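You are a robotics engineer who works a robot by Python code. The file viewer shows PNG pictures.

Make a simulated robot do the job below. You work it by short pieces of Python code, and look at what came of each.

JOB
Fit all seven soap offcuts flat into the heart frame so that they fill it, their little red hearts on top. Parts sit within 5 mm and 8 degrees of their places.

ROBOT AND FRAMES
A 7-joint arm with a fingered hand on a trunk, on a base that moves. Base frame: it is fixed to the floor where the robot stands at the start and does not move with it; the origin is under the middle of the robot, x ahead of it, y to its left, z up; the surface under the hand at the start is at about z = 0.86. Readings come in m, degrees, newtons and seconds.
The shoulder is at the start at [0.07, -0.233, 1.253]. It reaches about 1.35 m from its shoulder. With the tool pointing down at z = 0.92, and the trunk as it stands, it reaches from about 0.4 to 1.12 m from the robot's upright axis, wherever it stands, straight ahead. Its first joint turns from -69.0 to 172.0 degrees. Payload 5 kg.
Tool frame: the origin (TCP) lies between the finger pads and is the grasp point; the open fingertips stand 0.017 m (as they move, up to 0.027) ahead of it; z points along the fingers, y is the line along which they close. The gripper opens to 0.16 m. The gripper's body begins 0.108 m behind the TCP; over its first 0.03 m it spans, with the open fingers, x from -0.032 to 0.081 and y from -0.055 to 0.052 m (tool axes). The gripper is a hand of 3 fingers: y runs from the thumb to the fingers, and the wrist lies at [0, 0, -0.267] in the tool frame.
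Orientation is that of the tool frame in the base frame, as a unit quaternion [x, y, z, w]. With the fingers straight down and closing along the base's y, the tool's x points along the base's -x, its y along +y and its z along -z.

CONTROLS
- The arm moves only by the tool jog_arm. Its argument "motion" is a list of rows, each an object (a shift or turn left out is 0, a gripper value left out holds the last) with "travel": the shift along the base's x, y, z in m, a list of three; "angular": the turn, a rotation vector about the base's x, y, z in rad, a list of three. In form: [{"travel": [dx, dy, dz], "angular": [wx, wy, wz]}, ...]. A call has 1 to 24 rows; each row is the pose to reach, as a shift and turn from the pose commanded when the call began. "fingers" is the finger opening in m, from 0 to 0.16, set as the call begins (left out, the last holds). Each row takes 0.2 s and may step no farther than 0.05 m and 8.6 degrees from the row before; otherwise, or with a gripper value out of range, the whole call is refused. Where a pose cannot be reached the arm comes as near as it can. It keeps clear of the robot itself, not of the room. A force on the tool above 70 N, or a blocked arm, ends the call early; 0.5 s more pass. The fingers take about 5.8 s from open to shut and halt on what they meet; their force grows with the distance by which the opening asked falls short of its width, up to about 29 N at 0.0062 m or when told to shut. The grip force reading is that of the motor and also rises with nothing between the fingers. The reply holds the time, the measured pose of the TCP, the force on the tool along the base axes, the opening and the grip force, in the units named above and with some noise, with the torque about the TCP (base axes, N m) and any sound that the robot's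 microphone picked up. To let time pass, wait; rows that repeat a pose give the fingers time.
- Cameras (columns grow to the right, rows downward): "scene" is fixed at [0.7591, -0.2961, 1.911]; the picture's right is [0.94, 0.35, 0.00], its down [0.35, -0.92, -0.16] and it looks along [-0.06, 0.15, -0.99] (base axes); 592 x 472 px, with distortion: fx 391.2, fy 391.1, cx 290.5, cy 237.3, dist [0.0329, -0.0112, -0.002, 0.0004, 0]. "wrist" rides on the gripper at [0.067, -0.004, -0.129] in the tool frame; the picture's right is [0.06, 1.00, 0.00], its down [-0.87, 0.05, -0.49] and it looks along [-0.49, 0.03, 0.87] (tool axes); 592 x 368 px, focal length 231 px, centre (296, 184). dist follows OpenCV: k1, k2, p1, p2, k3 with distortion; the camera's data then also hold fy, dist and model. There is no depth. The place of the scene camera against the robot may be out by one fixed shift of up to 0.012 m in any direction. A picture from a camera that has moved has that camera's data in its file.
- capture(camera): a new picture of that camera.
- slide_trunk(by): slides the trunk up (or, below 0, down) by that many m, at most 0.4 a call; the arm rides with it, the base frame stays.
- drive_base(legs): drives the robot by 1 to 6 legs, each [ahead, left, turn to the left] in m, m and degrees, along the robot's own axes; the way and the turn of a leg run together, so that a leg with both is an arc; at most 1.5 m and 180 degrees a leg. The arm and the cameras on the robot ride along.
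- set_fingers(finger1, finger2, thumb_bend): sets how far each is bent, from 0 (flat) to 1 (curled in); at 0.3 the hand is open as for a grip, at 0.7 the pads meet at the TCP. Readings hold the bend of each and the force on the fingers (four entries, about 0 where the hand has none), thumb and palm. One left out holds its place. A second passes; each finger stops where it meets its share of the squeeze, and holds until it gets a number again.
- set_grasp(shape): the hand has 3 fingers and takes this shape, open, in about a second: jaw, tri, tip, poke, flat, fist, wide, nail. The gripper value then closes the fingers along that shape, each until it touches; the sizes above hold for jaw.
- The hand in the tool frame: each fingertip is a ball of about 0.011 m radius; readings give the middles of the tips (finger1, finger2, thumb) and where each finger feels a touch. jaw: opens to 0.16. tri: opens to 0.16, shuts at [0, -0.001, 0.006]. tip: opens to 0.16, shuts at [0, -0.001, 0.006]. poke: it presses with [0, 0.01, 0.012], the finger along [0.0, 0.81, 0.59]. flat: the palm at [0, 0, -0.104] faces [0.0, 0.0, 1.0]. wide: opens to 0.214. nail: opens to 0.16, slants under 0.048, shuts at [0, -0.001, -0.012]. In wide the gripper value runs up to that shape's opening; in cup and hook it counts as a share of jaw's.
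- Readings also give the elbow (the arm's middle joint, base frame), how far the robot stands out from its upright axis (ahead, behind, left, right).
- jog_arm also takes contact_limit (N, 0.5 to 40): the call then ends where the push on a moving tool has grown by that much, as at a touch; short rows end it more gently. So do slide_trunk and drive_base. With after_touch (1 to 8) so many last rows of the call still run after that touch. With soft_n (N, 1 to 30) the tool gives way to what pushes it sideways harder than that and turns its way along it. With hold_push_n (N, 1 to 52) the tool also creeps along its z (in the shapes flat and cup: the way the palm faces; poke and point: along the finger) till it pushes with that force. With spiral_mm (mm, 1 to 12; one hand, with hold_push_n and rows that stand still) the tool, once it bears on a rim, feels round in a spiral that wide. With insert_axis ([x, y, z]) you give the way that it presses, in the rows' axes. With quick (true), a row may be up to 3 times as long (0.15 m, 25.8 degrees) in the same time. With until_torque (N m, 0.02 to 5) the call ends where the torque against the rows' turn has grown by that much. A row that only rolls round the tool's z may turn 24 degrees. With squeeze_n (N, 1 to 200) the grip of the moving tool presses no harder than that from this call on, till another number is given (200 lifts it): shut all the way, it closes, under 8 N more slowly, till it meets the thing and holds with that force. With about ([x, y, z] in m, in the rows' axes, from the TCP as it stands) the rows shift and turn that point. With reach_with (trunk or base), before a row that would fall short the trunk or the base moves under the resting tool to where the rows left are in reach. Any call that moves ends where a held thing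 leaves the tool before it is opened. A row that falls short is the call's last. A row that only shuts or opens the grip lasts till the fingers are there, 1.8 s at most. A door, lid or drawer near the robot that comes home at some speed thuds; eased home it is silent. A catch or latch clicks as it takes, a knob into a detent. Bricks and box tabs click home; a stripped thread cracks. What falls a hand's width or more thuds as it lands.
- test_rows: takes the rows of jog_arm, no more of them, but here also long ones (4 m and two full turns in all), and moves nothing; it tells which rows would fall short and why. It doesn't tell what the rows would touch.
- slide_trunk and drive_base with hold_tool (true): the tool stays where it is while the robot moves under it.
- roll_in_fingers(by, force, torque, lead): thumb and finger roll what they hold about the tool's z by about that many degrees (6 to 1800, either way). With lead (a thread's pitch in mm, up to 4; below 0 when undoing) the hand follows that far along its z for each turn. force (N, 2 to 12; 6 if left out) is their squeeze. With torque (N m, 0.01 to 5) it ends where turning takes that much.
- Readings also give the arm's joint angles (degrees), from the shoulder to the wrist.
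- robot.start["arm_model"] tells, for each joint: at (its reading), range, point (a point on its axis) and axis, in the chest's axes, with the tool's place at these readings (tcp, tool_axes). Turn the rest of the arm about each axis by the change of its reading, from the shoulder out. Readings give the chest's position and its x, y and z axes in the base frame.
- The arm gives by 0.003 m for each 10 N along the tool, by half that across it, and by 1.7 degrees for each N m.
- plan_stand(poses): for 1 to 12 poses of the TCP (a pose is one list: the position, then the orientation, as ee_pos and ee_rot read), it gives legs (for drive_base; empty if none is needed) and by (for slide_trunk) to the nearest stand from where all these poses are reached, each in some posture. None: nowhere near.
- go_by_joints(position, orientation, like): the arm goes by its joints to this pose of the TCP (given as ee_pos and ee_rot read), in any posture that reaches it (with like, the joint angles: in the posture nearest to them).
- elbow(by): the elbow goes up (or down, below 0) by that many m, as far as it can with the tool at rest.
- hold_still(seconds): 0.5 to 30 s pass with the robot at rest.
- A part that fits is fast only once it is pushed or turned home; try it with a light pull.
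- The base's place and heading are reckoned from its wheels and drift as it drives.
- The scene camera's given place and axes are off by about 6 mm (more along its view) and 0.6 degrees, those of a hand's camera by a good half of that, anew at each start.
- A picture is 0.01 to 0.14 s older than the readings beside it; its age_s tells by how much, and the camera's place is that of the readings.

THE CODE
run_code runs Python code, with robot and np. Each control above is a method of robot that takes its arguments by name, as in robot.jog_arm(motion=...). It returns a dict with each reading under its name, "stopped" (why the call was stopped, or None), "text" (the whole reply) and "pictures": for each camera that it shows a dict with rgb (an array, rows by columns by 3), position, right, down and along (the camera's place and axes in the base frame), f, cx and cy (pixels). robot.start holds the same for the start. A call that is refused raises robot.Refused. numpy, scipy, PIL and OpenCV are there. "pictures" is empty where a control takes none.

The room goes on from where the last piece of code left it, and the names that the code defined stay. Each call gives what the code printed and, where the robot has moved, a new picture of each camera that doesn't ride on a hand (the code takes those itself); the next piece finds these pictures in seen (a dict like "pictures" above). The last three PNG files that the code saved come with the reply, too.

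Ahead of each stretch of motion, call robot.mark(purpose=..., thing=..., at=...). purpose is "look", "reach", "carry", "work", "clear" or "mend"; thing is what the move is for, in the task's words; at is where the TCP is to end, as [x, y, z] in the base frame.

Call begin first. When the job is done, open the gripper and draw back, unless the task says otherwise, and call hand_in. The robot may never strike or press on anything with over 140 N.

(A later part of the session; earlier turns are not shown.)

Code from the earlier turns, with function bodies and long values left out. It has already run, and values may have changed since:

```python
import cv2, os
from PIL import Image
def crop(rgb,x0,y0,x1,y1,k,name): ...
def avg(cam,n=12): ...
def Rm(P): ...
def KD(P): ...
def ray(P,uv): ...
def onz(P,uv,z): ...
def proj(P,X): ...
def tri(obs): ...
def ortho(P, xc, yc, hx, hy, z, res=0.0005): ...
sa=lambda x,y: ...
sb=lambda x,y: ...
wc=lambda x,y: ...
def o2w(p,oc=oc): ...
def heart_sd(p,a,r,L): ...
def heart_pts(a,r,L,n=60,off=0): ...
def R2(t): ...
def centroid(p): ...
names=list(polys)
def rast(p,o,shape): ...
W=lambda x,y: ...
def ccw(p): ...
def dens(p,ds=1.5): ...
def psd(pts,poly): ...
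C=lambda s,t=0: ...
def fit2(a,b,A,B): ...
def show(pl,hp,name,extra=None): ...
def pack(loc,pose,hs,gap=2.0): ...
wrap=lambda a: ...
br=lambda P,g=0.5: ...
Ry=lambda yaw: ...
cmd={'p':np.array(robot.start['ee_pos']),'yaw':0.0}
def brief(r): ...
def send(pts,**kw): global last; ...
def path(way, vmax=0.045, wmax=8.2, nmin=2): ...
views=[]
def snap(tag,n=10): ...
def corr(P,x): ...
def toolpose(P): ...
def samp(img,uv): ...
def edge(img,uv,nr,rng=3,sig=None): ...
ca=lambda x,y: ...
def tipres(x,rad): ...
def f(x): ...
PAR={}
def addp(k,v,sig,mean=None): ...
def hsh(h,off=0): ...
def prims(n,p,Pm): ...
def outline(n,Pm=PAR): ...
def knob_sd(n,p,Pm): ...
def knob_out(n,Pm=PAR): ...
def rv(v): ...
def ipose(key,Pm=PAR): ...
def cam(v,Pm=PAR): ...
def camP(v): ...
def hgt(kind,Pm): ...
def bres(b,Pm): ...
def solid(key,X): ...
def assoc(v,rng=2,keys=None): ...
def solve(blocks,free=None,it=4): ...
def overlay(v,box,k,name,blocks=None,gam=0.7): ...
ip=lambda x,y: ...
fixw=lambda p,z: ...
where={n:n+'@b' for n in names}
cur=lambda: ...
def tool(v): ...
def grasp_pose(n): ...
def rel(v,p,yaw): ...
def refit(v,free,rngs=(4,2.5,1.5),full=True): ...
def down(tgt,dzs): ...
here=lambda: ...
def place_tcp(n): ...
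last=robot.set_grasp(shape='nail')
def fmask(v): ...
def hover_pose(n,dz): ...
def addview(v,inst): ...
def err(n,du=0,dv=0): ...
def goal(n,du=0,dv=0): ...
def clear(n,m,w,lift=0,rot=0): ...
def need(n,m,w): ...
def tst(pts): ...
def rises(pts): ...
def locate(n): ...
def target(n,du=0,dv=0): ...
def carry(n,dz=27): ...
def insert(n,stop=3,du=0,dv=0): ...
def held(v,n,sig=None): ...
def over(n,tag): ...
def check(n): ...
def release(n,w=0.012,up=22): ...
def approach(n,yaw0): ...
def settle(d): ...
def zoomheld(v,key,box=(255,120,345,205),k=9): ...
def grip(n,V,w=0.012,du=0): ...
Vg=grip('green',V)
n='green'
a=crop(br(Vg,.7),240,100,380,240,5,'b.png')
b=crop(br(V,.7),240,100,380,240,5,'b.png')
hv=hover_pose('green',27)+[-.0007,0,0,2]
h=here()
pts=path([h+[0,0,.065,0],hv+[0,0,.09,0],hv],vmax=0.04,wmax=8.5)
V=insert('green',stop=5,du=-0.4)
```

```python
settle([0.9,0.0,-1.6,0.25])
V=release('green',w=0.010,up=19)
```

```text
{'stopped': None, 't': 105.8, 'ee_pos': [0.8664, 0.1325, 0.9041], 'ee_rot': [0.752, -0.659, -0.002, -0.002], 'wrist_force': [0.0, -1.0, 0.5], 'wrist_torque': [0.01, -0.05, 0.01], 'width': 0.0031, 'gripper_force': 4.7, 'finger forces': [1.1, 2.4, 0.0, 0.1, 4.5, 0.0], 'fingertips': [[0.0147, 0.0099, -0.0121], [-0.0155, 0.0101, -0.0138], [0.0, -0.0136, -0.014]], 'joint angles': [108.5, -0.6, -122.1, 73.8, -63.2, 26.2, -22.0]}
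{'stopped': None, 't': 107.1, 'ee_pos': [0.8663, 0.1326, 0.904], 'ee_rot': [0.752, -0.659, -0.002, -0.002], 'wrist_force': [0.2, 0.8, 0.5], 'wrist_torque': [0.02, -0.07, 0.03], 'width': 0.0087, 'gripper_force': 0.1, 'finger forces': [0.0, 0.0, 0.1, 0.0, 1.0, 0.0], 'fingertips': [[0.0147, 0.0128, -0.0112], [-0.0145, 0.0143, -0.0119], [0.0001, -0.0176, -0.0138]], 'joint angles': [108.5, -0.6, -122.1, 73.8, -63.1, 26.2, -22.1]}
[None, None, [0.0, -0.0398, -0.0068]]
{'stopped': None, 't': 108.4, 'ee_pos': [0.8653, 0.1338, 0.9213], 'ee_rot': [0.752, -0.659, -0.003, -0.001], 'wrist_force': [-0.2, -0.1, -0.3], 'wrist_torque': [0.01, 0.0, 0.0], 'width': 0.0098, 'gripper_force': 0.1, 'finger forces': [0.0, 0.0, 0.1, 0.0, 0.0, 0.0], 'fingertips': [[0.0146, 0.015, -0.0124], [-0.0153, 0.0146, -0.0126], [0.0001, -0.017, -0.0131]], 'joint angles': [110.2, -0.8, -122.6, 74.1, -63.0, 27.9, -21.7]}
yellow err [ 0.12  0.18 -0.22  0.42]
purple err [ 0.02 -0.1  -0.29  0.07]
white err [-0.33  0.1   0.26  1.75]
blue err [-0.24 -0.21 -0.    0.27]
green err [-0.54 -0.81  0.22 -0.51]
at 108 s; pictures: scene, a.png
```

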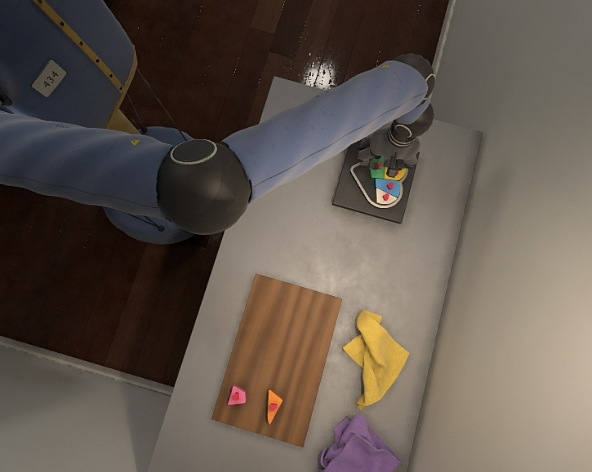

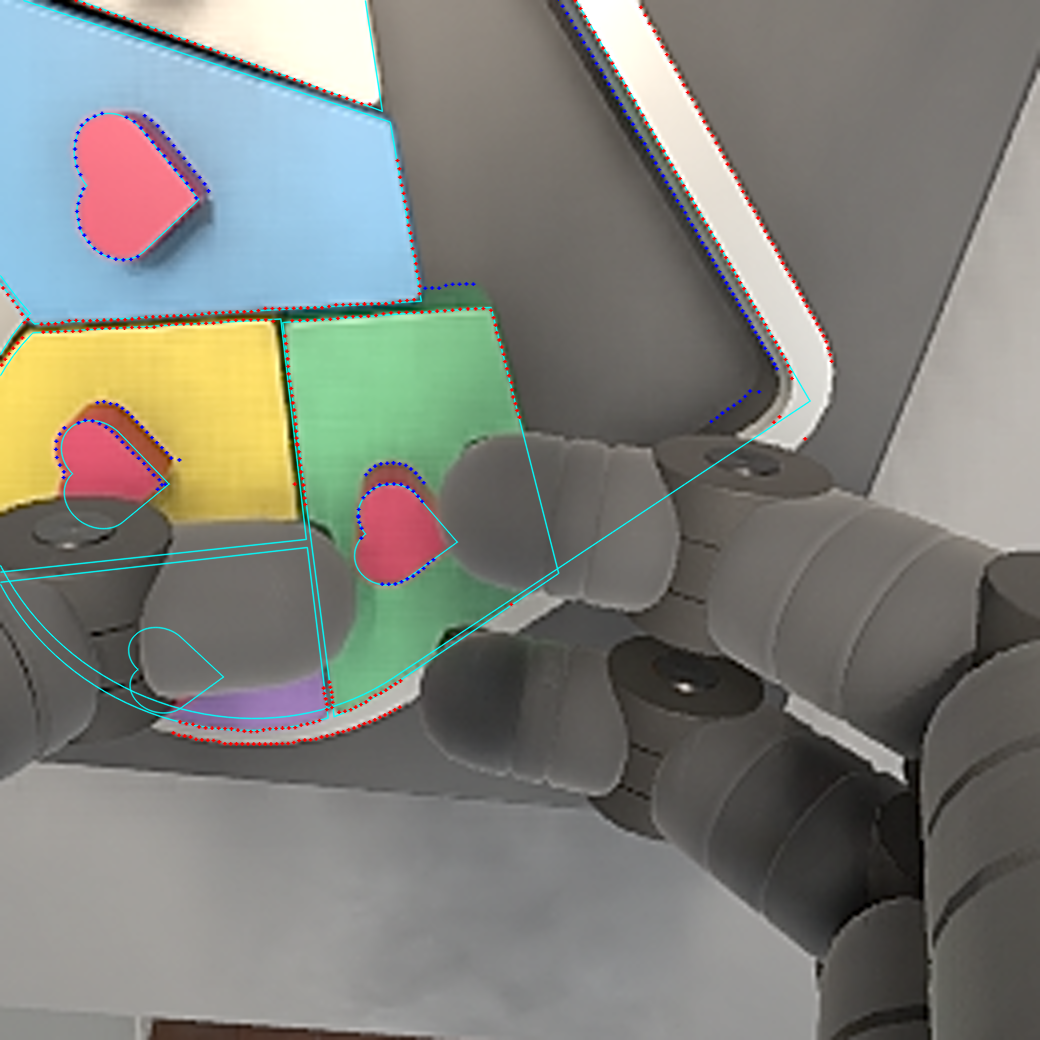

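```python
def reinst(V,ms):
    for m in ms:
        k=m+'@p'+V['tag']; addp(k,PAR[where[m]],[1.5,1.5,2,.3,.3,.3]); where[m]=k
    V['inst']=cur(); refit(V,[where[m] for m in ms],rngs=(3,2))
    for m in names:
        if '@p' in where[m]: print(m,'err',err(m).round(2))
reinst(V,['yellow'])
V=approach('orange',64)
```

```text
yellow err [-0.92 -0.23 -0.13  0.36]
purple err [ 0.01 -0.13 -0.27  0.09]
white err [-0.35  0.11  0.26  1.76]
blue err [-0.25 -0.22 -0.    0.27]
green err [-0.58 -0.86  0.15 -0.46]
18 [[10, 934], [41, 945], [84, 953]] [[640, 933], [670, 918], [677, 904]]
{'stopped': None, 't': 112.4, 'ee_pos': [0.8288, -0.5435, 0.9042], 'ee_rot': [-0.533, 0.846, 0.001, 0.001], 'wrist_force': [0.4, 0.9, -0.3], 'wrist_torque': [0.0, -0.03, -0.01], 'width': 0.0161, 'gripper_force': 0.0, 'finger forces': [0.0, 0.0, 0.0, 0.0, 0.0, 0.1], 'fingertips': [[0.0154, 0.0189, -0.0121], [-0.0154, 0.0194, -0.0125], [-0.0005, -0.0219, -0.013]], 'joint angles': [114.4, 50.9, -130.1, 83.7, -70.9, 17.0, -33.8]}
grasp [ 827.8017 -543.5244  886.8859] 424.07919795054465 tool [ 828.6512 -543.5465  903.5057] 64.1834471759264 [-33.5558 -36.7625  -0.0336] [-0.4231  0.1486 -0.4919 -0.1193  0.0092  0.0552]
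at 112 s; pictures: scene, a.png
```

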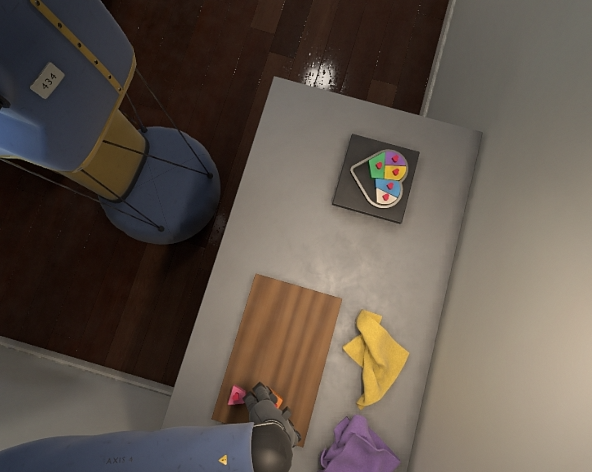

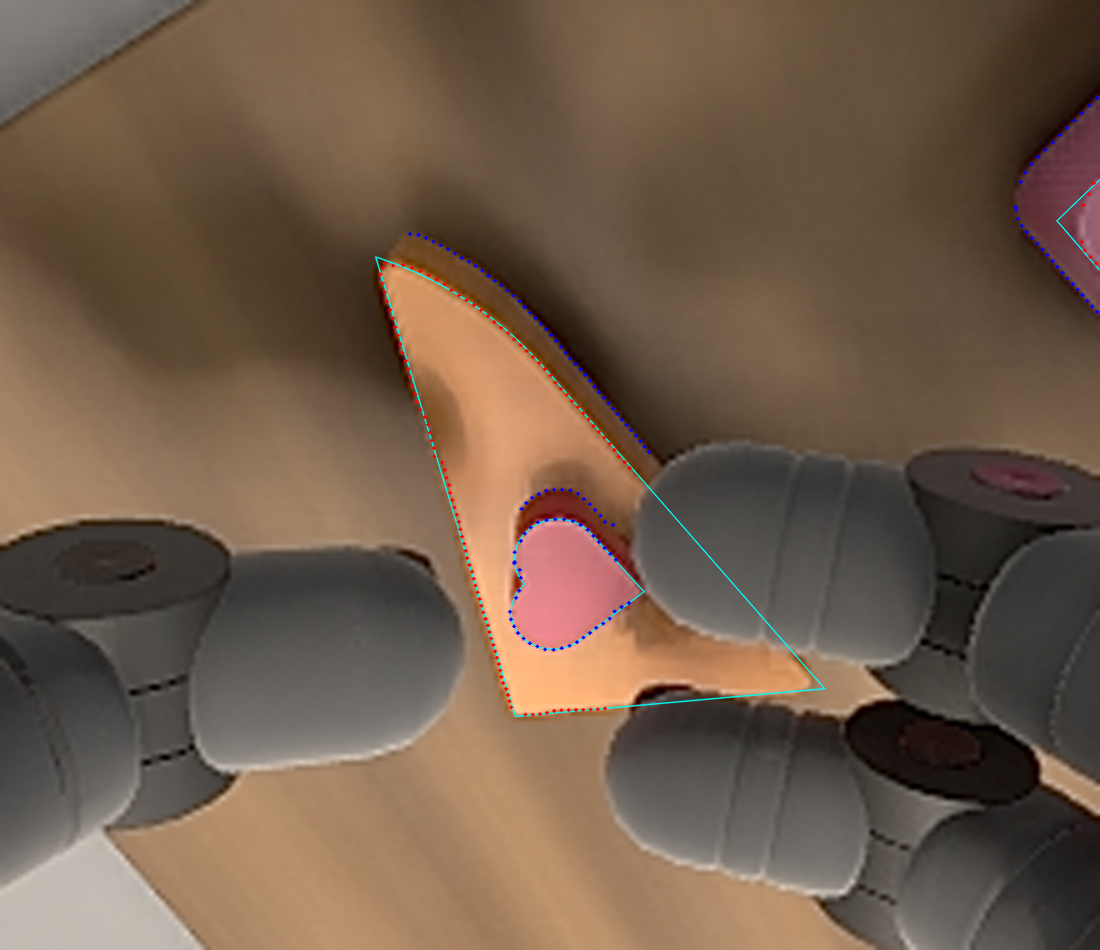

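```python
def grip(n,V,w=0.012,du=0,push=3):
    gp,gy=grasp_pose(n); t=np.radians(gy-90); tg=rel(V,gp+du*np.array([np.cos(t),np.sin(t),0]),gy)
    brief(send(down(tg,[14,9,5,2,0.5,-0.3]),fingers=w))
    for _ in range(2):
        if sum(last['finger forces'])>push*.45: break
        brief(send([here()]*3,hold_push_n=push))
    print(last.get('touch'))
    brief(send([here()],fingers=0.0,squeeze_n=5,hold_push_n=push)); print(last.get('touch'))
    V=snap(n+'_grip'); views.pop(); k=where[n]
    addp(n+'@g',np.r_[PAR[k],PAR['zt'][0],0,0],[4,4,10,.5,1,1]); where[n]=n+'@g'; addview(V,cur()); refit(V,[n+'@g'],full=False)
    p,R,y=tool(V); q=PAR[n+'@g']; print(PAR[k],q,'in hand',(q[[0,1,3]]-p)@R,wrap(q[2]+90-y)); cmd['p']=p/1000
    overlay(V,(190,50,410,240),5,'a.png'); return V
Vg=grip('orange',V,w=0.012,du=-0.5,push=2)
for m in ('white','blue','green'): print(m,need('orange',m,2),need('orange',m,9))
```

```text
{'stopped': None, 't': 114.0, 'ee_pos': [0.8277, -0.5431, 0.8866], 'ee_rot': [-0.529, 0.849, 0.001, 0.001], 'wrist_force': [0.0, -0.2, 0.0], 'wrist_torque': [-0.02, 0.0, -0.01], 'width': 0.0133, 'gripper_force': 0.1, 'finger forces': [0.0, 0.0, 0.1, 0.1, 0.0, 0.0], 'fingertips': [[0.0151, 0.0172, -0.0118], [-0.015, 0.0171, -0.0119], [0.0002, -0.0175, -0.0133]], 'joint angles': [113.1, 51.0, -129.9, 83.8, -69.9, 16.2, -33.1]}
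{'stopped': None, 't': 114.9, 'ee_pos': [0.8281, -0.5435, 0.8861], 'ee_rot': [-0.529, 0.849, 0.002, 0.001], 'wrist_force': [-0.2, 0.0, 2.5], 'wrist_torque': [0.04, 0.01, 0.03], 'width': 0.0133, 'gripper_force': 0.1, 'finger forces': [0.1, 2.0, 0.0, 0.1, 0.0, 0.0], 'fingertips': [[0.0151, 0.0172, -0.0118], [-0.015, 0.0171, -0.0119], [0.0002, -0.0175, -0.0133]], 'joint angles': [113.0, 51.0, -129.8, 83.6, -69.9, 16.3, -33.2]}
[None, [-0.0141, 0.0164, -0.002], None]
{'stopped': None, 't': 116.4, 'ee_pos': [0.8276, -0.5413, 0.8862], 'ee_rot': [-0.529, 0.849, 0.002, 0.001], 'wrist_force': [-0.3, -0.2, 2.4], 'wrist_torque': [0.03, 0.02, -0.03], 'width': 0.0033, 'gripper_force': 5.2, 'finger forces': [1.8, 2.4, 0.0, 0.0, 3.9, 0.1], 'fingertips': [[0.0143, 0.0101, -0.0133], [-0.0148, 0.009, -0.0129], [-0.0002, -0.0152, -0.0135]], 'joint angles': [112.9, 50.9, -129.8, 83.6, -69.8, 16.2, -33.2]}
[[0.0096, 0.0059, -0.0077], [-0.0108, 0.0057, -0.0077], [0.0005, -0.0054, -0.0109]]
[ 826.9023 -543.0873  334.0792] [ 827.5871 -542.8482  332.399   888.3444   -1.0937    1.4787] in hand [-0.0754  0.41   -2.2654] -1.359116713277217
white 2.5 2.75
blue 2.5 2.75
green -3.0 -3.0
at 116 s; pictures: scene, a.png
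```

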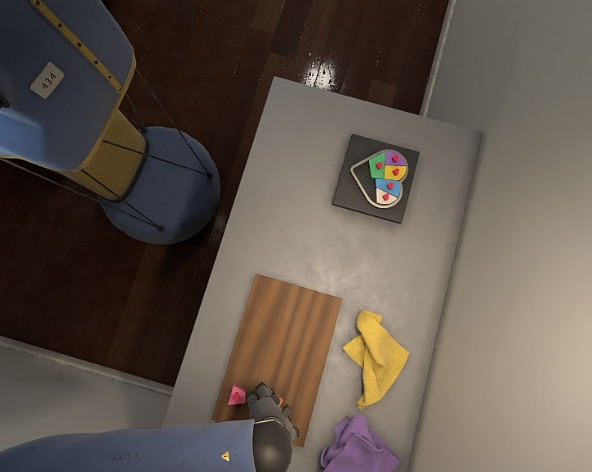

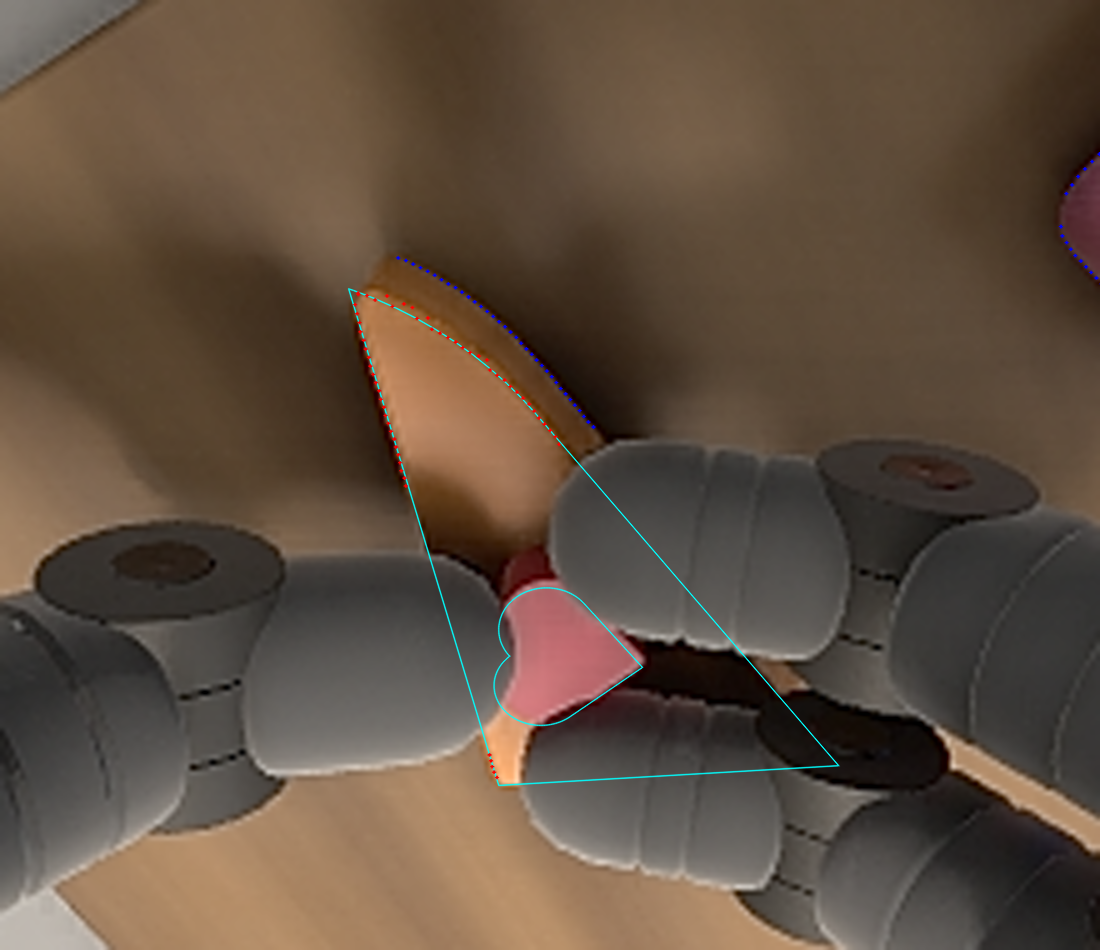

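```python
V=carry('orange')
```

```text
18 [[7, 912], [33, 928], [70, 941]] [[545, 965], [583, 955], [609, 940], [615, 926]]
{'stopped': None, 't': 121.2, 'ee_pos': [0.8657, 0.0714, 0.9265], 'ee_rot': [0.736, -0.677, 0.0, 0.0], 'wrist_force': [0.1, 0.3, -0.3], 'wrist_torque': [-0.02, -0.06, -0.03], 'width': 0.0019, 'gripper_force': 4.7, 'finger forces': [2.2, 2.3, 0.1, 0.0, 3.5, 0.0], 'fingertips': [[0.0143, 0.0101, -0.0133], [-0.015, 0.0092, -0.0124], [0.0004, -0.0141, -0.0142]], 'joint angles': [107.5, 6.6, -116.1, 77.8, -69.9, 21.5, -23.6]}
[[0.0079, 0.0035, -0.0088], [-0.0074, 0.004, -0.0104], [0.0005, -0.0054, -0.0109]]
err [ -0.17   1.04 -26.09   1.2 ] [864.59  70.1    3.8  927.01  -0.08   0.03] [0.21 0.23 0.3  0.43 0.58 0.96] in hand [ 0.8   0.15 -1.18] -1.09 tool [864.6745  70.9116 925.8313] [-0.1385  0.749   0.1163  0.0156  0.0326 -0.0581]
at 121 s; pictures: scene, a.png, b.png
```

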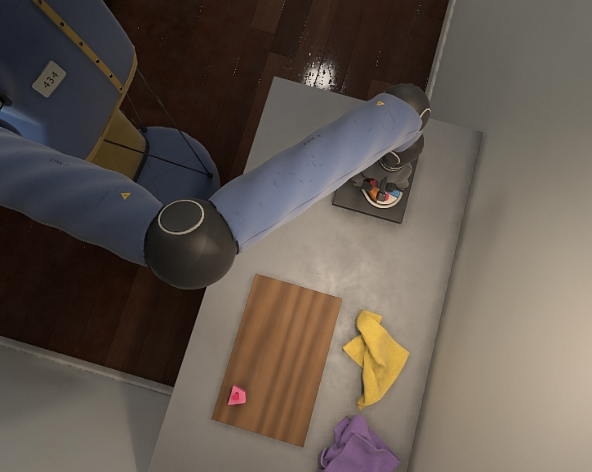

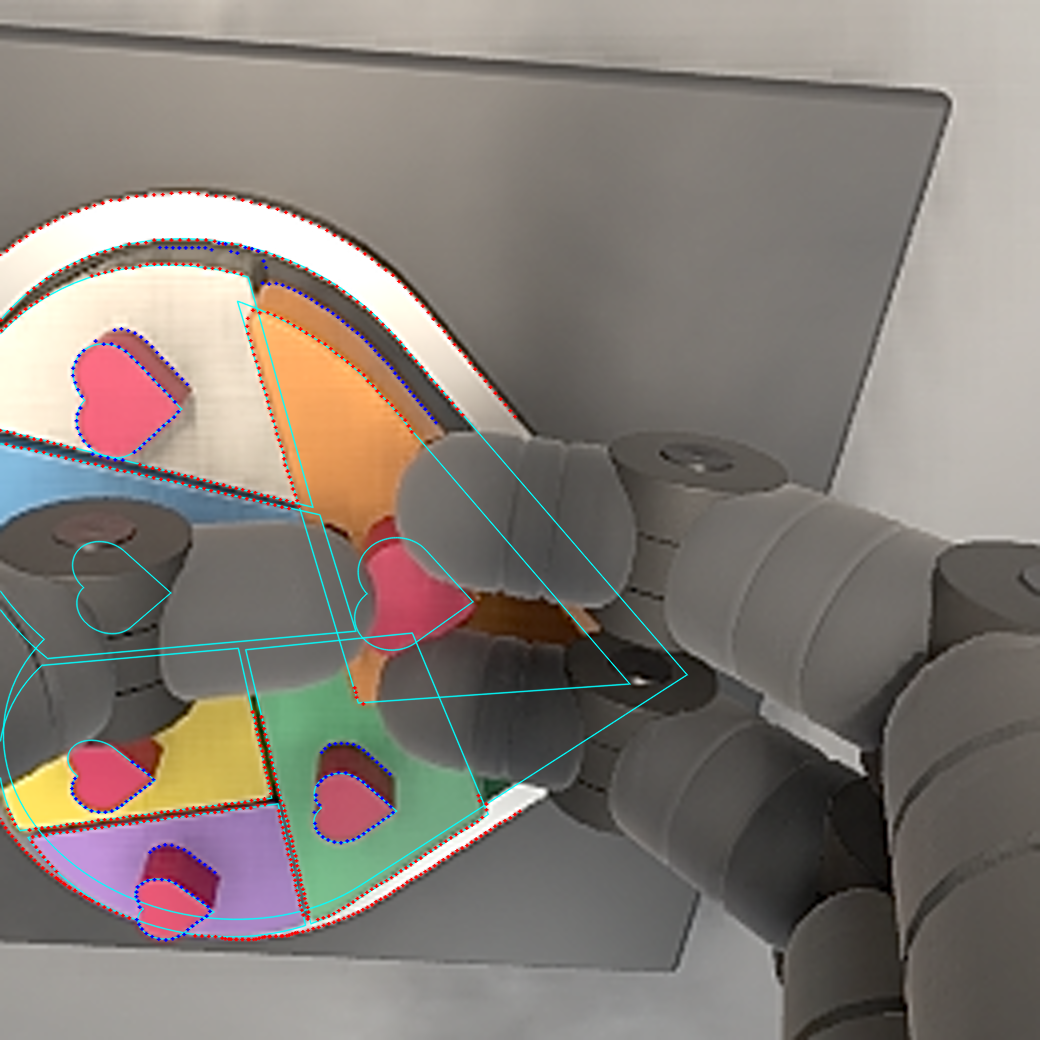

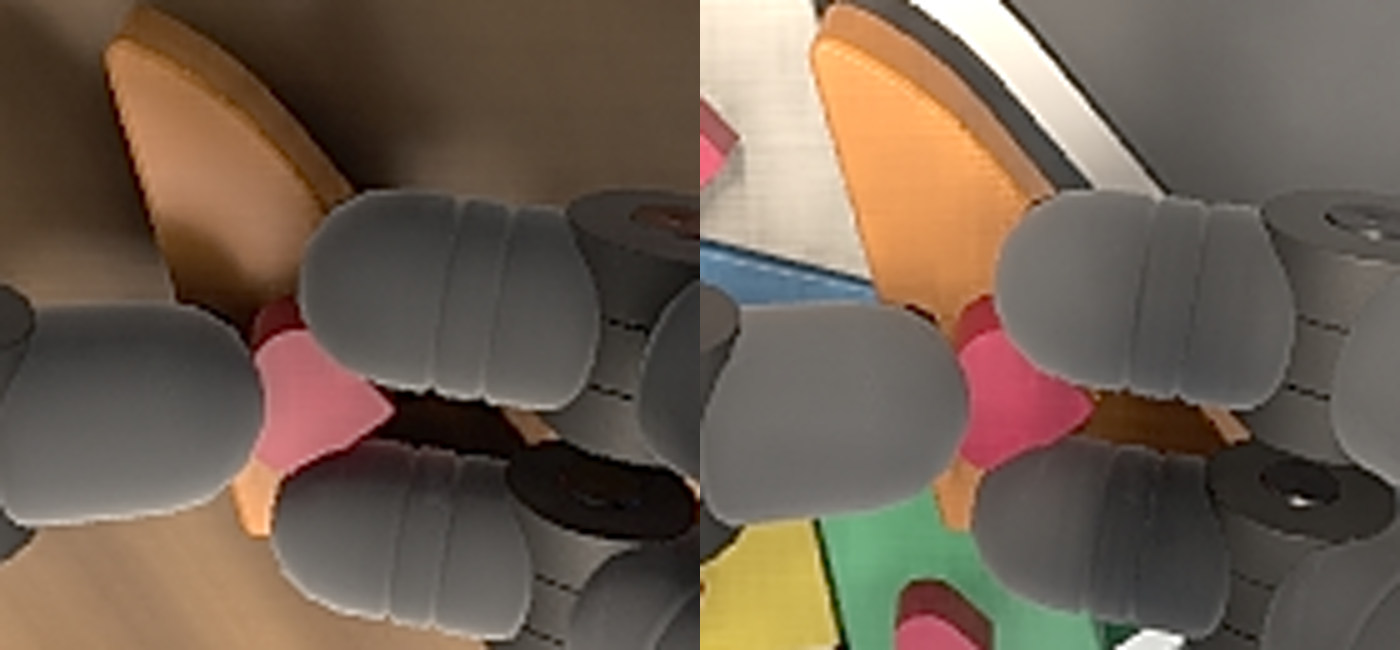

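```python
V=insert('orange',stop=5,du=-0.3,dv=0.2)
```

```text
{'stopped': None, 't': 122.7, 'ee_pos': [0.8642, 0.073, 0.9064], 'ee_rot': [0.745, -0.667, 0.001, -0.002], 'wrist_force': [0.3, -0.1, -1.2], 'wrist_torque': [-0.03, -0.02, 0.0], 'width': 0.0012, 'gripper_force': 5.1, 'finger forces': [1.9, 2.5, 0.1, 0.0, 3.7, 0.0], 'fingertips': [[0.0159, 0.0092, -0.0118], [-0.015, 0.0092, -0.0124], [0.0004, -0.0141, -0.0142]], 'joint angles': [106.8, 6.2, -117.5, 77.9, -68.1, 21.2, -24.3]}
[[0.0081, 0.0043, -0.011], [-0.0082, 0.0026, -0.0107], [-0.0003, -0.005, -0.0125]]
err [ 0.71 -0.4  -5.69  0.96] [863.61  71.54   4.04 906.54  -0.4    0.01] [0.2  0.21 0.26 0.38 0.58 0.63] in hand [ 0.65  0.07 -1.25] -2.17 tool [863.6123  72.1938 905.2912] [-0.7315  0.1967 -0.0326 -0.0422 -0.0113 -0.1695]
at 123 s; pictures: scene, a.png
```

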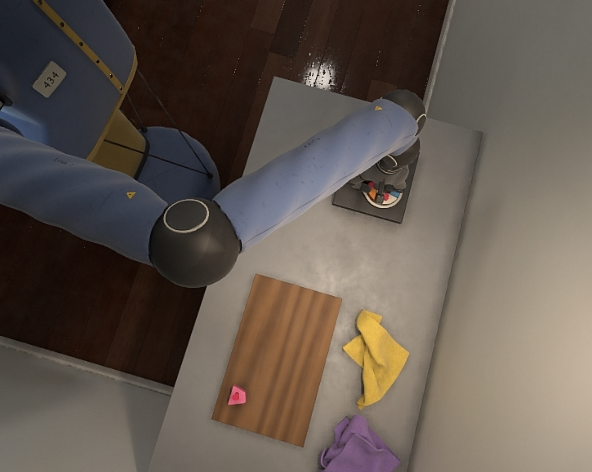

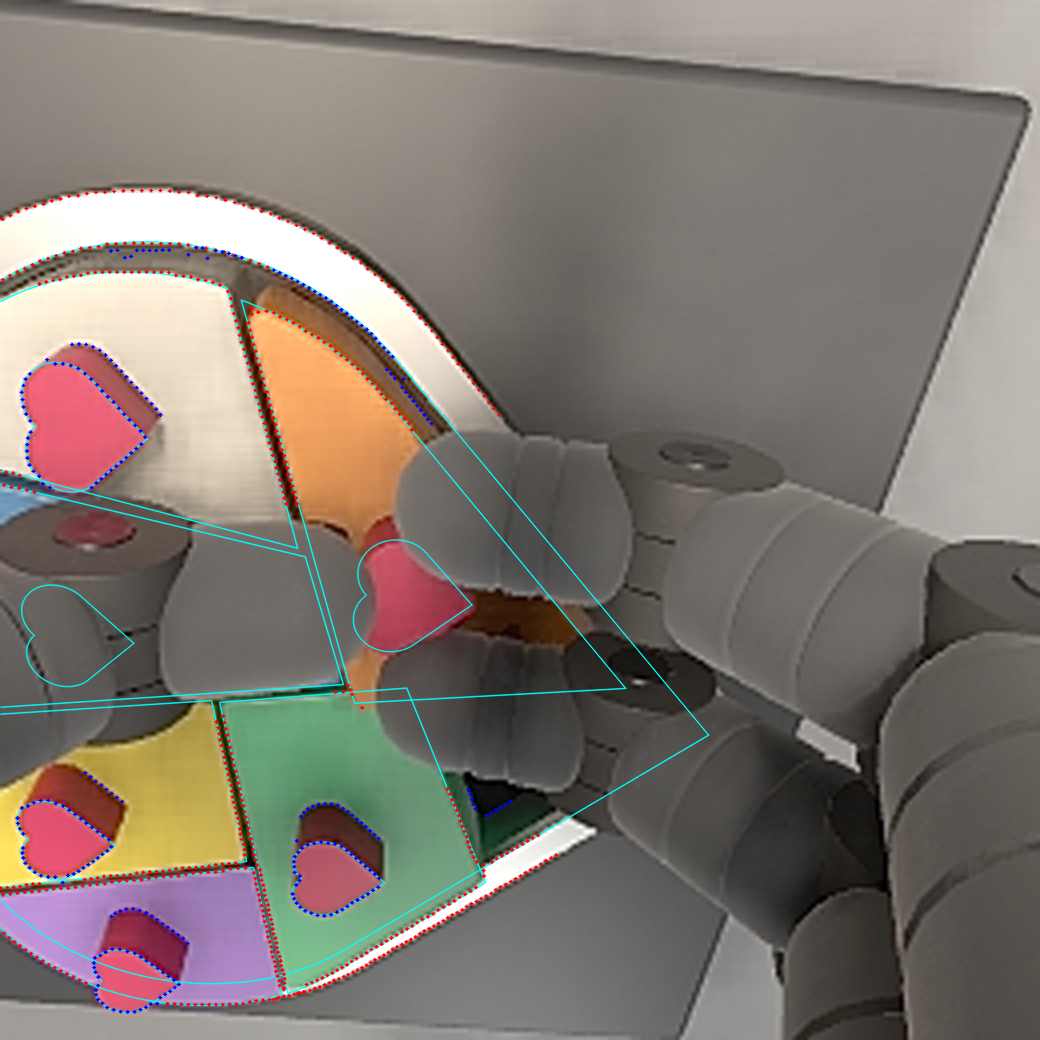

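```python
settle([1.0,-1.0,-1.6,1.0])
V=release('orange',w=0.010,up=19)
```

```text
{'stopped': None, 't': 123.6, 'ee_pos': [0.8654, 0.0719, 0.9027], 'ee_rot': [0.75, -0.662, 0.0, -0.001], 'wrist_force': [-0.1, 0.0, -0.9], 'wrist_torque': [0.02, -0.02, -0.01], 'width': 0.0013, 'gripper_force': 5.5, 'finger forces': [1.9, 2.5, 0.0, 0.0, 3.8, 0.0], 'fingertips': [[0.0159, 0.0092, -0.0118], [-0.015, 0.0092, -0.0124], [0.0004, -0.0141, -0.0142]], 'joint angles': [106.7, 6.2, -117.7, 77.7, -67.8, 21.3, -25.5]}
{'stopped': None, 't': 124.6, 'ee_pos': [0.8654, 0.0719, 0.9027], 'ee_rot': [0.75, -0.662, 0.0, -0.001], 'wrist_force': [0.7, 0.7, -0.1], 'wrist_torque': [-0.01, -0.01, 0.01], 'width': 0.009, 'gripper_force': 0.0, 'finger forces': [0.0, 0.0, 0.0, 0.0, 0.1, 0.1], 'fingertips': [[0.0147, 0.0149, -0.0125], [-0.0149, 0.0149, -0.0112], [0.0003, -0.0176, -0.0135]], 'joint angles': [106.7, 6.2, -117.7, 77.7, -67.8, 21.3, -25.5]}
None
{'stopped': None, 't': 125.6, 'ee_pos': [0.8662, 0.0713, 0.9221], 'ee_rot': [0.75, -0.662, 0.0, -0.001], 'wrist_force': [-0.2, -0.4, 0.0], 'wrist_torque': [0.0, 0.02, 0.01], 'width': 0.0097, 'gripper_force': 0.0, 'finger forces': [0.0, 0.0, 0.1, 0.0, 0.0, 0.0], 'fingertips': [[0.0147, 0.0149, -0.0125], [-0.0149, 0.0149, -0.0112], [0.0002, -0.017, -0.0133]], 'joint angles': [107.9, 6.4, -117.1, 77.9, -68.8, 22.2, -25.7]}
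yellow err [-1.01 -0.24 -0.06  0.48]
purple err [-0.05 -0.15 -0.3  -0.02]
white err [-0.4   0.14  0.33  1.67]
blue err [-0.25 -0.23 -0.    0.25]
green err [-0.54 -0.85  0.12 -0.57]
orange err [-0.8   0.3  -0.19  0.39]
at 126 s; pictures: scene, a.png
```

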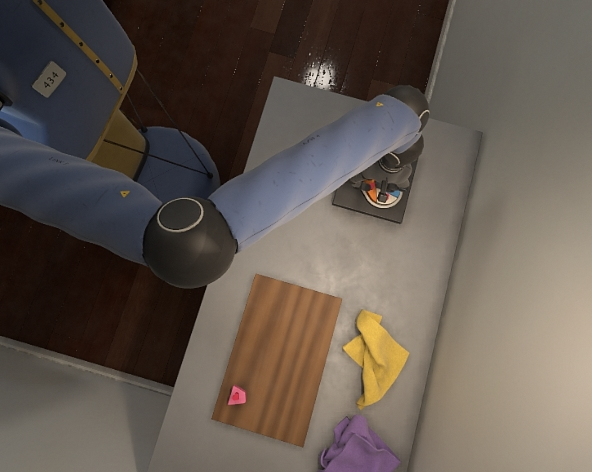

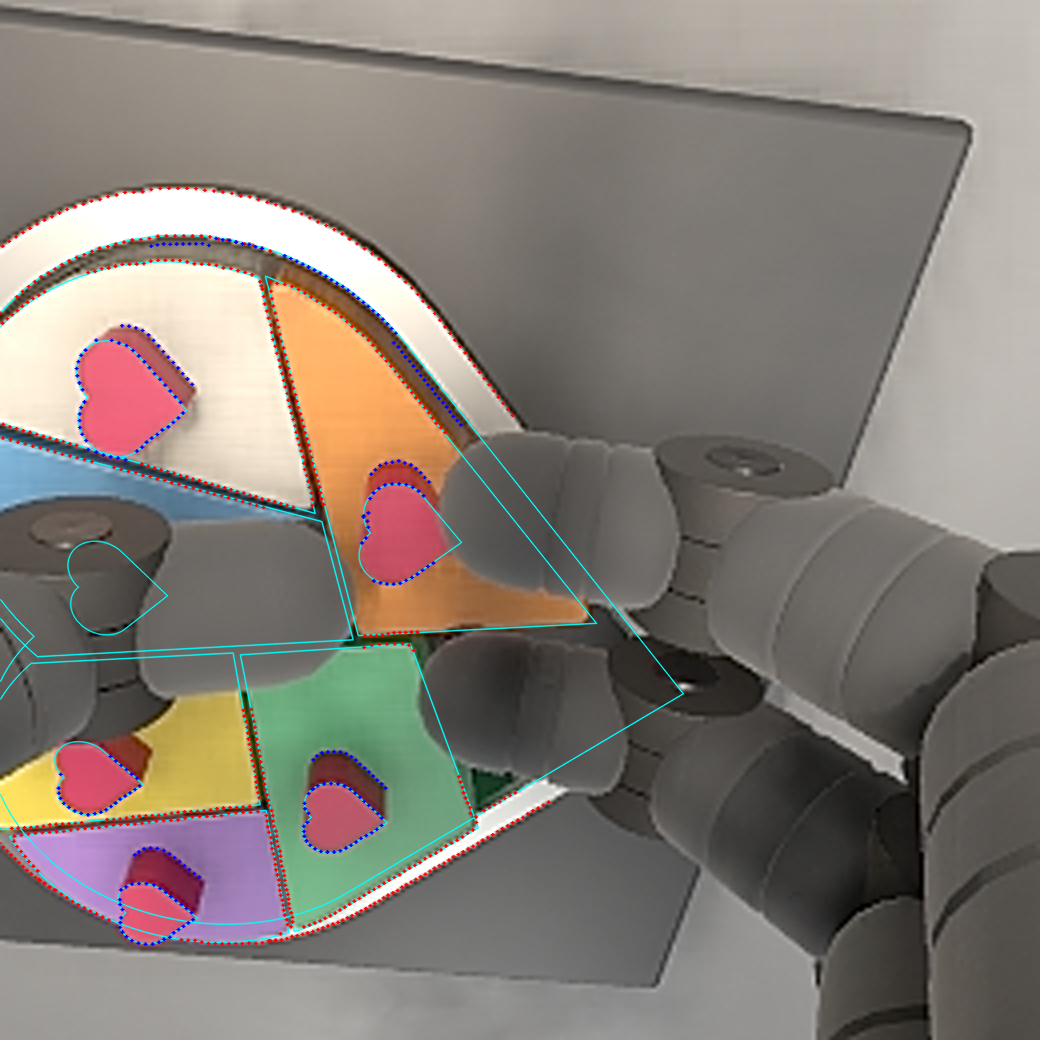

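```python
gp,gy=grasp_pose('pink'); cmd['p']=tool(views[-1])[0]/1000; print(gp,gy)
for y in (251.5,-108.5):
    h=here(); g=np.r_[gp/1000,y]; tst([h+(g-h)*s+[0,0,.05*np.sin(np.pi*s),0] for s in np.linspace(.05,1,20)])
```

```text
[ 728.1513 -552.556   886.8582] 251.53853898870142
would fall short: row 17, 18, 19, 20 (row 17: joint 3, 7 at its end (1 is at the shoulder); short by 0.024 m and 6.0 degrees; another posture of the arm reaches the last pose; with reach_with the robot looks for a place from which the rows are in reach)
every row is in reach
at 126 s; pictures: scene
```

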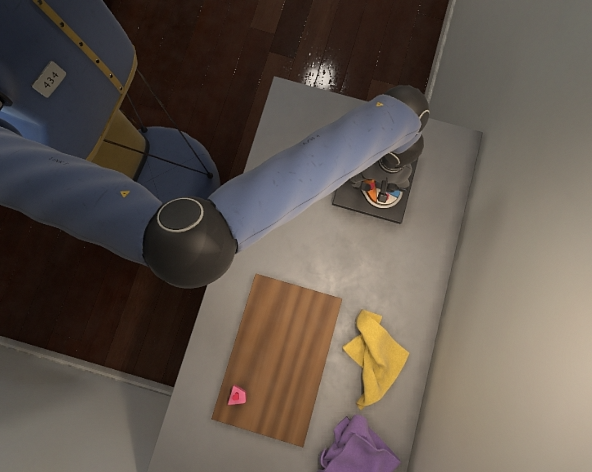

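```python
V=approach('pink',-108.5)
```

```text
24 [[1, 927], [8, 934], [24, 941]] [[630, 918], [637, 909], [638, 904]]
{'stopped': None, 't': 130.9, 'ee_pos': [0.7284, -0.5515, 0.9033], 'ee_rot': [0.811, 0.585, -0.002, 0.0], 'wrist_force': [-0.3, 0.0, 0.1], 'wrist_torque': [-0.04, 0.02, 0.0], 'width': 0.0153, 'gripper_force': 0.0, 'finger forces': [0.1, 0.0, 0.1, 0.0, 0.0, 0.1], 'fingertips': [[0.015, 0.0195, -0.0124], [-0.0154, 0.0188, -0.0127], [-0.0001, -0.0204, -0.0133]], 'joint angles': [115.6, 61.8, -124.8, 98.1, -76.8, 9.5, 142.1]}
grasp [ 728.1748 -552.7348  886.8696] 251.53865310567616 tool [ 728.4439 -550.9876  903.8252] -108.40335579499347 [-61.5706   2.8153  -0.2097] [-0.2105 -0.7769 -0.0333  0.0511  0.007   0.0009]
at 131 s; pictures: scene, a.png
```

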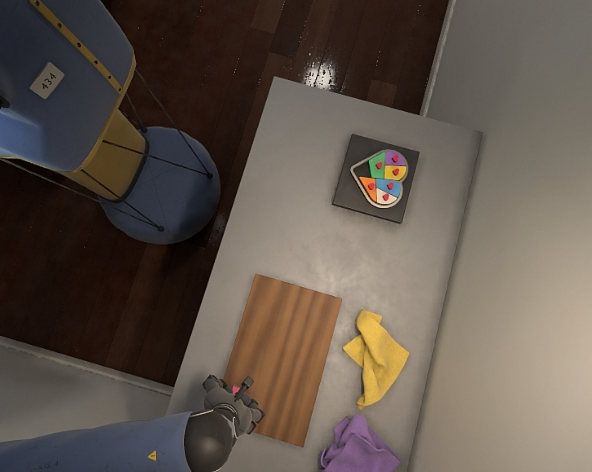

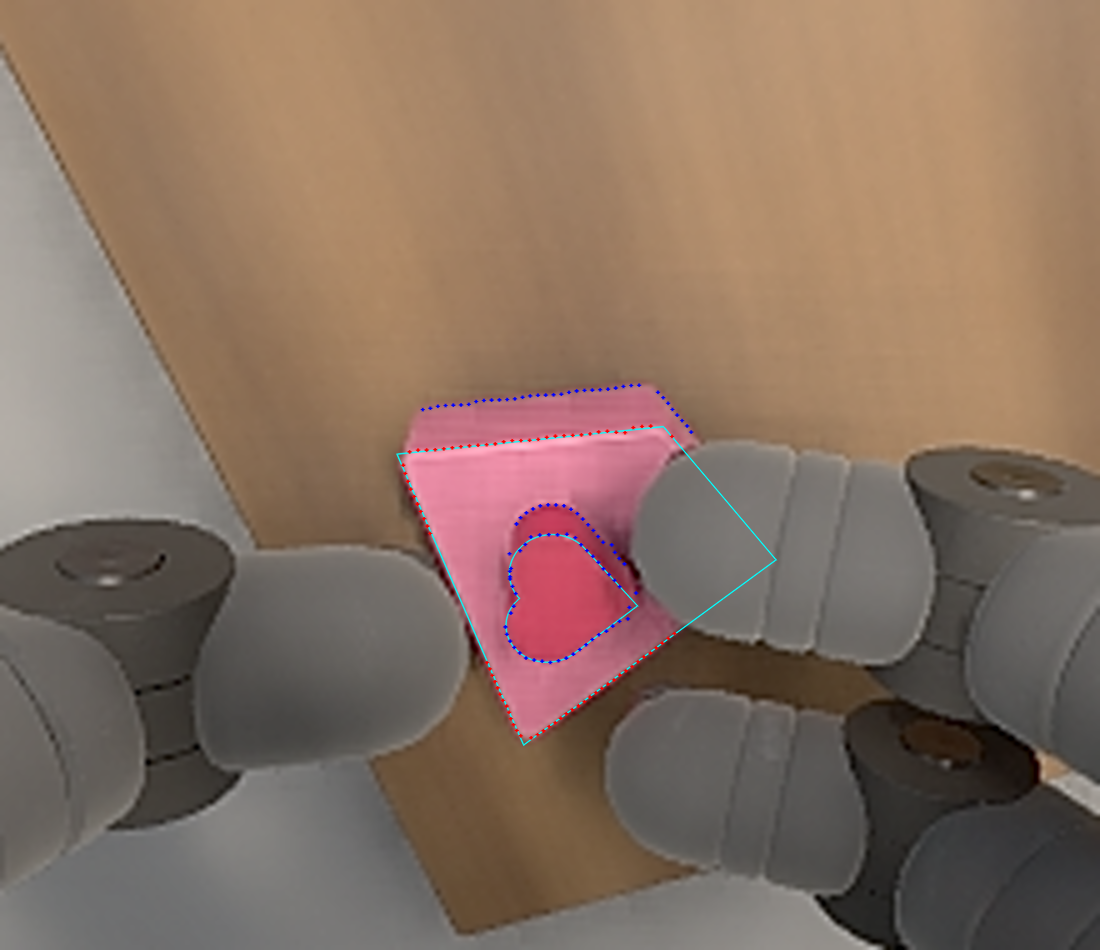

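```python
Vg=grip('pink',V,w=0.012,du=0,push=2)
for m in ('orange','green'): print(m,need('pink',m,2),need('pink',m,9))
```

```text
{'stopped': None, 't': 132.5, 'ee_pos': [0.7289, -0.553, 0.8867], 'ee_rot': [0.81, 0.586, -0.002, 0.0], 'wrist_force': [0.2, -0.1, 2.5], 'wrist_torque': [0.05, 0.02, 0.03], 'width': 0.0125, 'gripper_force': 0.0, 'finger forces': [0.7, 0.0, 0.0, 0.0, 1.1, 0.0], 'fingertips': [[0.0143, 0.0179, -0.0115], [-0.0146, 0.0166, -0.0121], [-0.0008, -0.018, -0.0123]], 'joint angles': [114.1, 62.0, -124.8, 97.8, -75.6, 8.6, 141.8]}
[[0.0144, 0.0172, -0.0021], None, [0.0056, -0.0105, -0.0017]]
{'stopped': None, 't': 133.8, 'ee_pos': [0.7286, -0.5533, 0.8863], 'ee_rot': [0.81, 0.586, -0.002, 0.001], 'wrist_force': [-0.3, 0.7, 1.3], 'wrist_torque': [0.0, -0.04, 0.01], 'width': 0.0039, 'gripper_force': 5.2, 'finger forces': [1.3, 2.2, 0.1, 0.1, 2.6, 0.0], 'fingertips': [[0.015, 0.0117, -0.0123], [-0.0143, 0.0105, -0.0117], [-0.0005, -0.0135, -0.0146]], 'joint angles': [114.1, 62.0, -124.8, 97.9, -75.6, 8.6, 141.8]}
[[0.0104, 0.007, -0.0077], [-0.0118, 0.0079, -0.0064], [-0.0001, -0.0046, -0.0105]]
[ 729.1233 -553.0515  161.5387] [ 729.3438 -554.6262  161.8046  888.3709   -0.2495    0.0429] in hand [ 0.9566  1.9866 -2.6635] 0.05044182728022406
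orange -3.0 -3.0
green 2.5 1.75
at 134 s; pictures: scene, a.png
```

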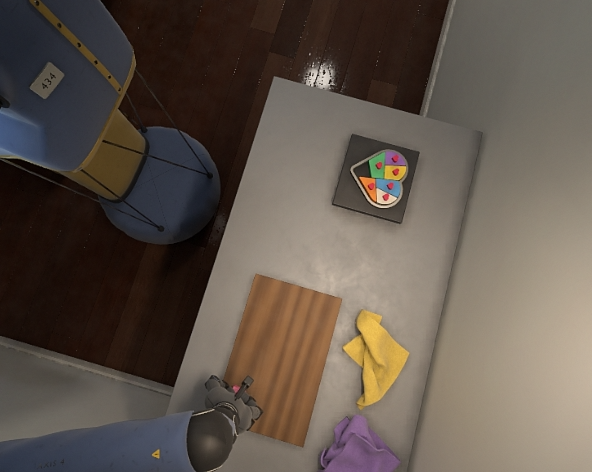

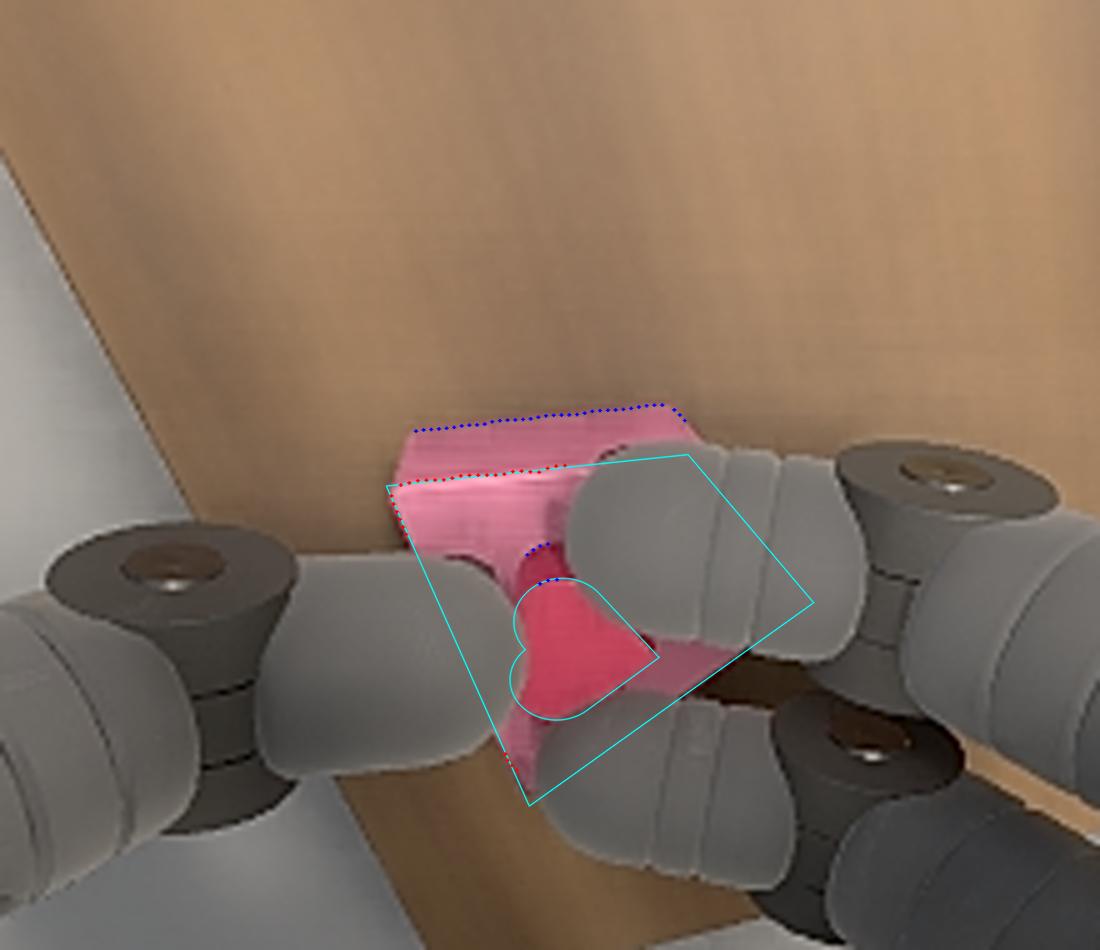

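```python
n='pink'; robot.mark(purpose='carry',thing=n+' soap offcut',at=place_tcp(n))
hv=hover_pose(n,27)+[.0008,.0005,0,.5]; h0=here()
brief(send(down(h0,[2,6,13])+[h0+[0,0,.022,3],h0+[0,.001,.032,10],h0+[0,.004,.042,18]]))
assert not last['stopped'] and sum(last['finger forces'])>3
h=here(); pts=path([h+[0,.06,.04,30],hv+[0,0,.09,-12],hv],vmax=0.04,wmax=8.55); print(len(pts),rises(pts[-5:]),pts[-3:,3])
brief(send(pts)); print(last.get('touch')); V=over(n,'over')
im=zoomheld(V,where[n],(255,120,355,220),7); os.remove('z.png'); Image.fromarray(np.hstack([im[:700],im[700:]])).save('b.png')
```

```text
{'stopped': None, 't': 135.4, 'ee_pos': [0.7265, -0.5495, 0.9287], 'ee_rot': [0.71, 0.704, 0.001, 0.0], 'wrist_force': [0.9, 0.3, 0.1], 'wrist_torque': [0.01, -0.03, 0.01], 'width': 0.003, 'gripper_force': 5.1, 'finger forces': [1.4, 1.3, 0.0, 0.0, 2.7, 0.1], 'fingertips': [[0.0147, 0.0119, -0.0119], [-0.0152, 0.0101, -0.0118], [0.0002, -0.0127, -0.0142]], 'joint angles': [118.3, 61.9, -125.3, 98.6, -78.2, 10.9, 124.4]}
24 [[586, 968], [616, 962], [645, 953], [663, 939], [668, 926]] [86.1403 92.5643 95.5034]
{'stopped': None, 't': 140.6, 'ee_pos': [0.8365, 0.1089, 0.9275], 'ee_rot': [0.741, -0.671, -0.002, 0.0], 'wrist_force': [-0.2, 0.6, -0.2], 'wrist_torque': [-0.01, -0.01, 0.02], 'width': 0.003, 'gripper_force': 4.9, 'finger forces': [1.3, 1.4, 0.0, 0.0, 2.6, 0.0], 'fingertips': [[0.0147, 0.0119, -0.0119], [-0.0152, 0.0101, -0.0118], [0.0002, -0.0127, -0.0142]], 'joint angles': [114.1, 1.4, -125.9, 82.2, -57.9, 28.1, -14.4]}
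[[0.0083, 0.0047, -0.0098], [-0.0076, 0.0054, -0.0105], [-0.0004, -0.0042, -0.0115]]
err [ -1.64   0.13 -27.22   0.37] [834.55 107.76   4.64 928.16   0.37  -0.4 ] [0.2  0.25 0.33 0.46 0.42 0.84] in hand [ 0.64  2.06 -1.96] -0.98 tool [836.542  108.6049 926.2035] [ 0.1088  0.3863  1.0692  0.009  -0.0692  0.0012]
at 141 s; pictures: scene, a.png, b.png
```

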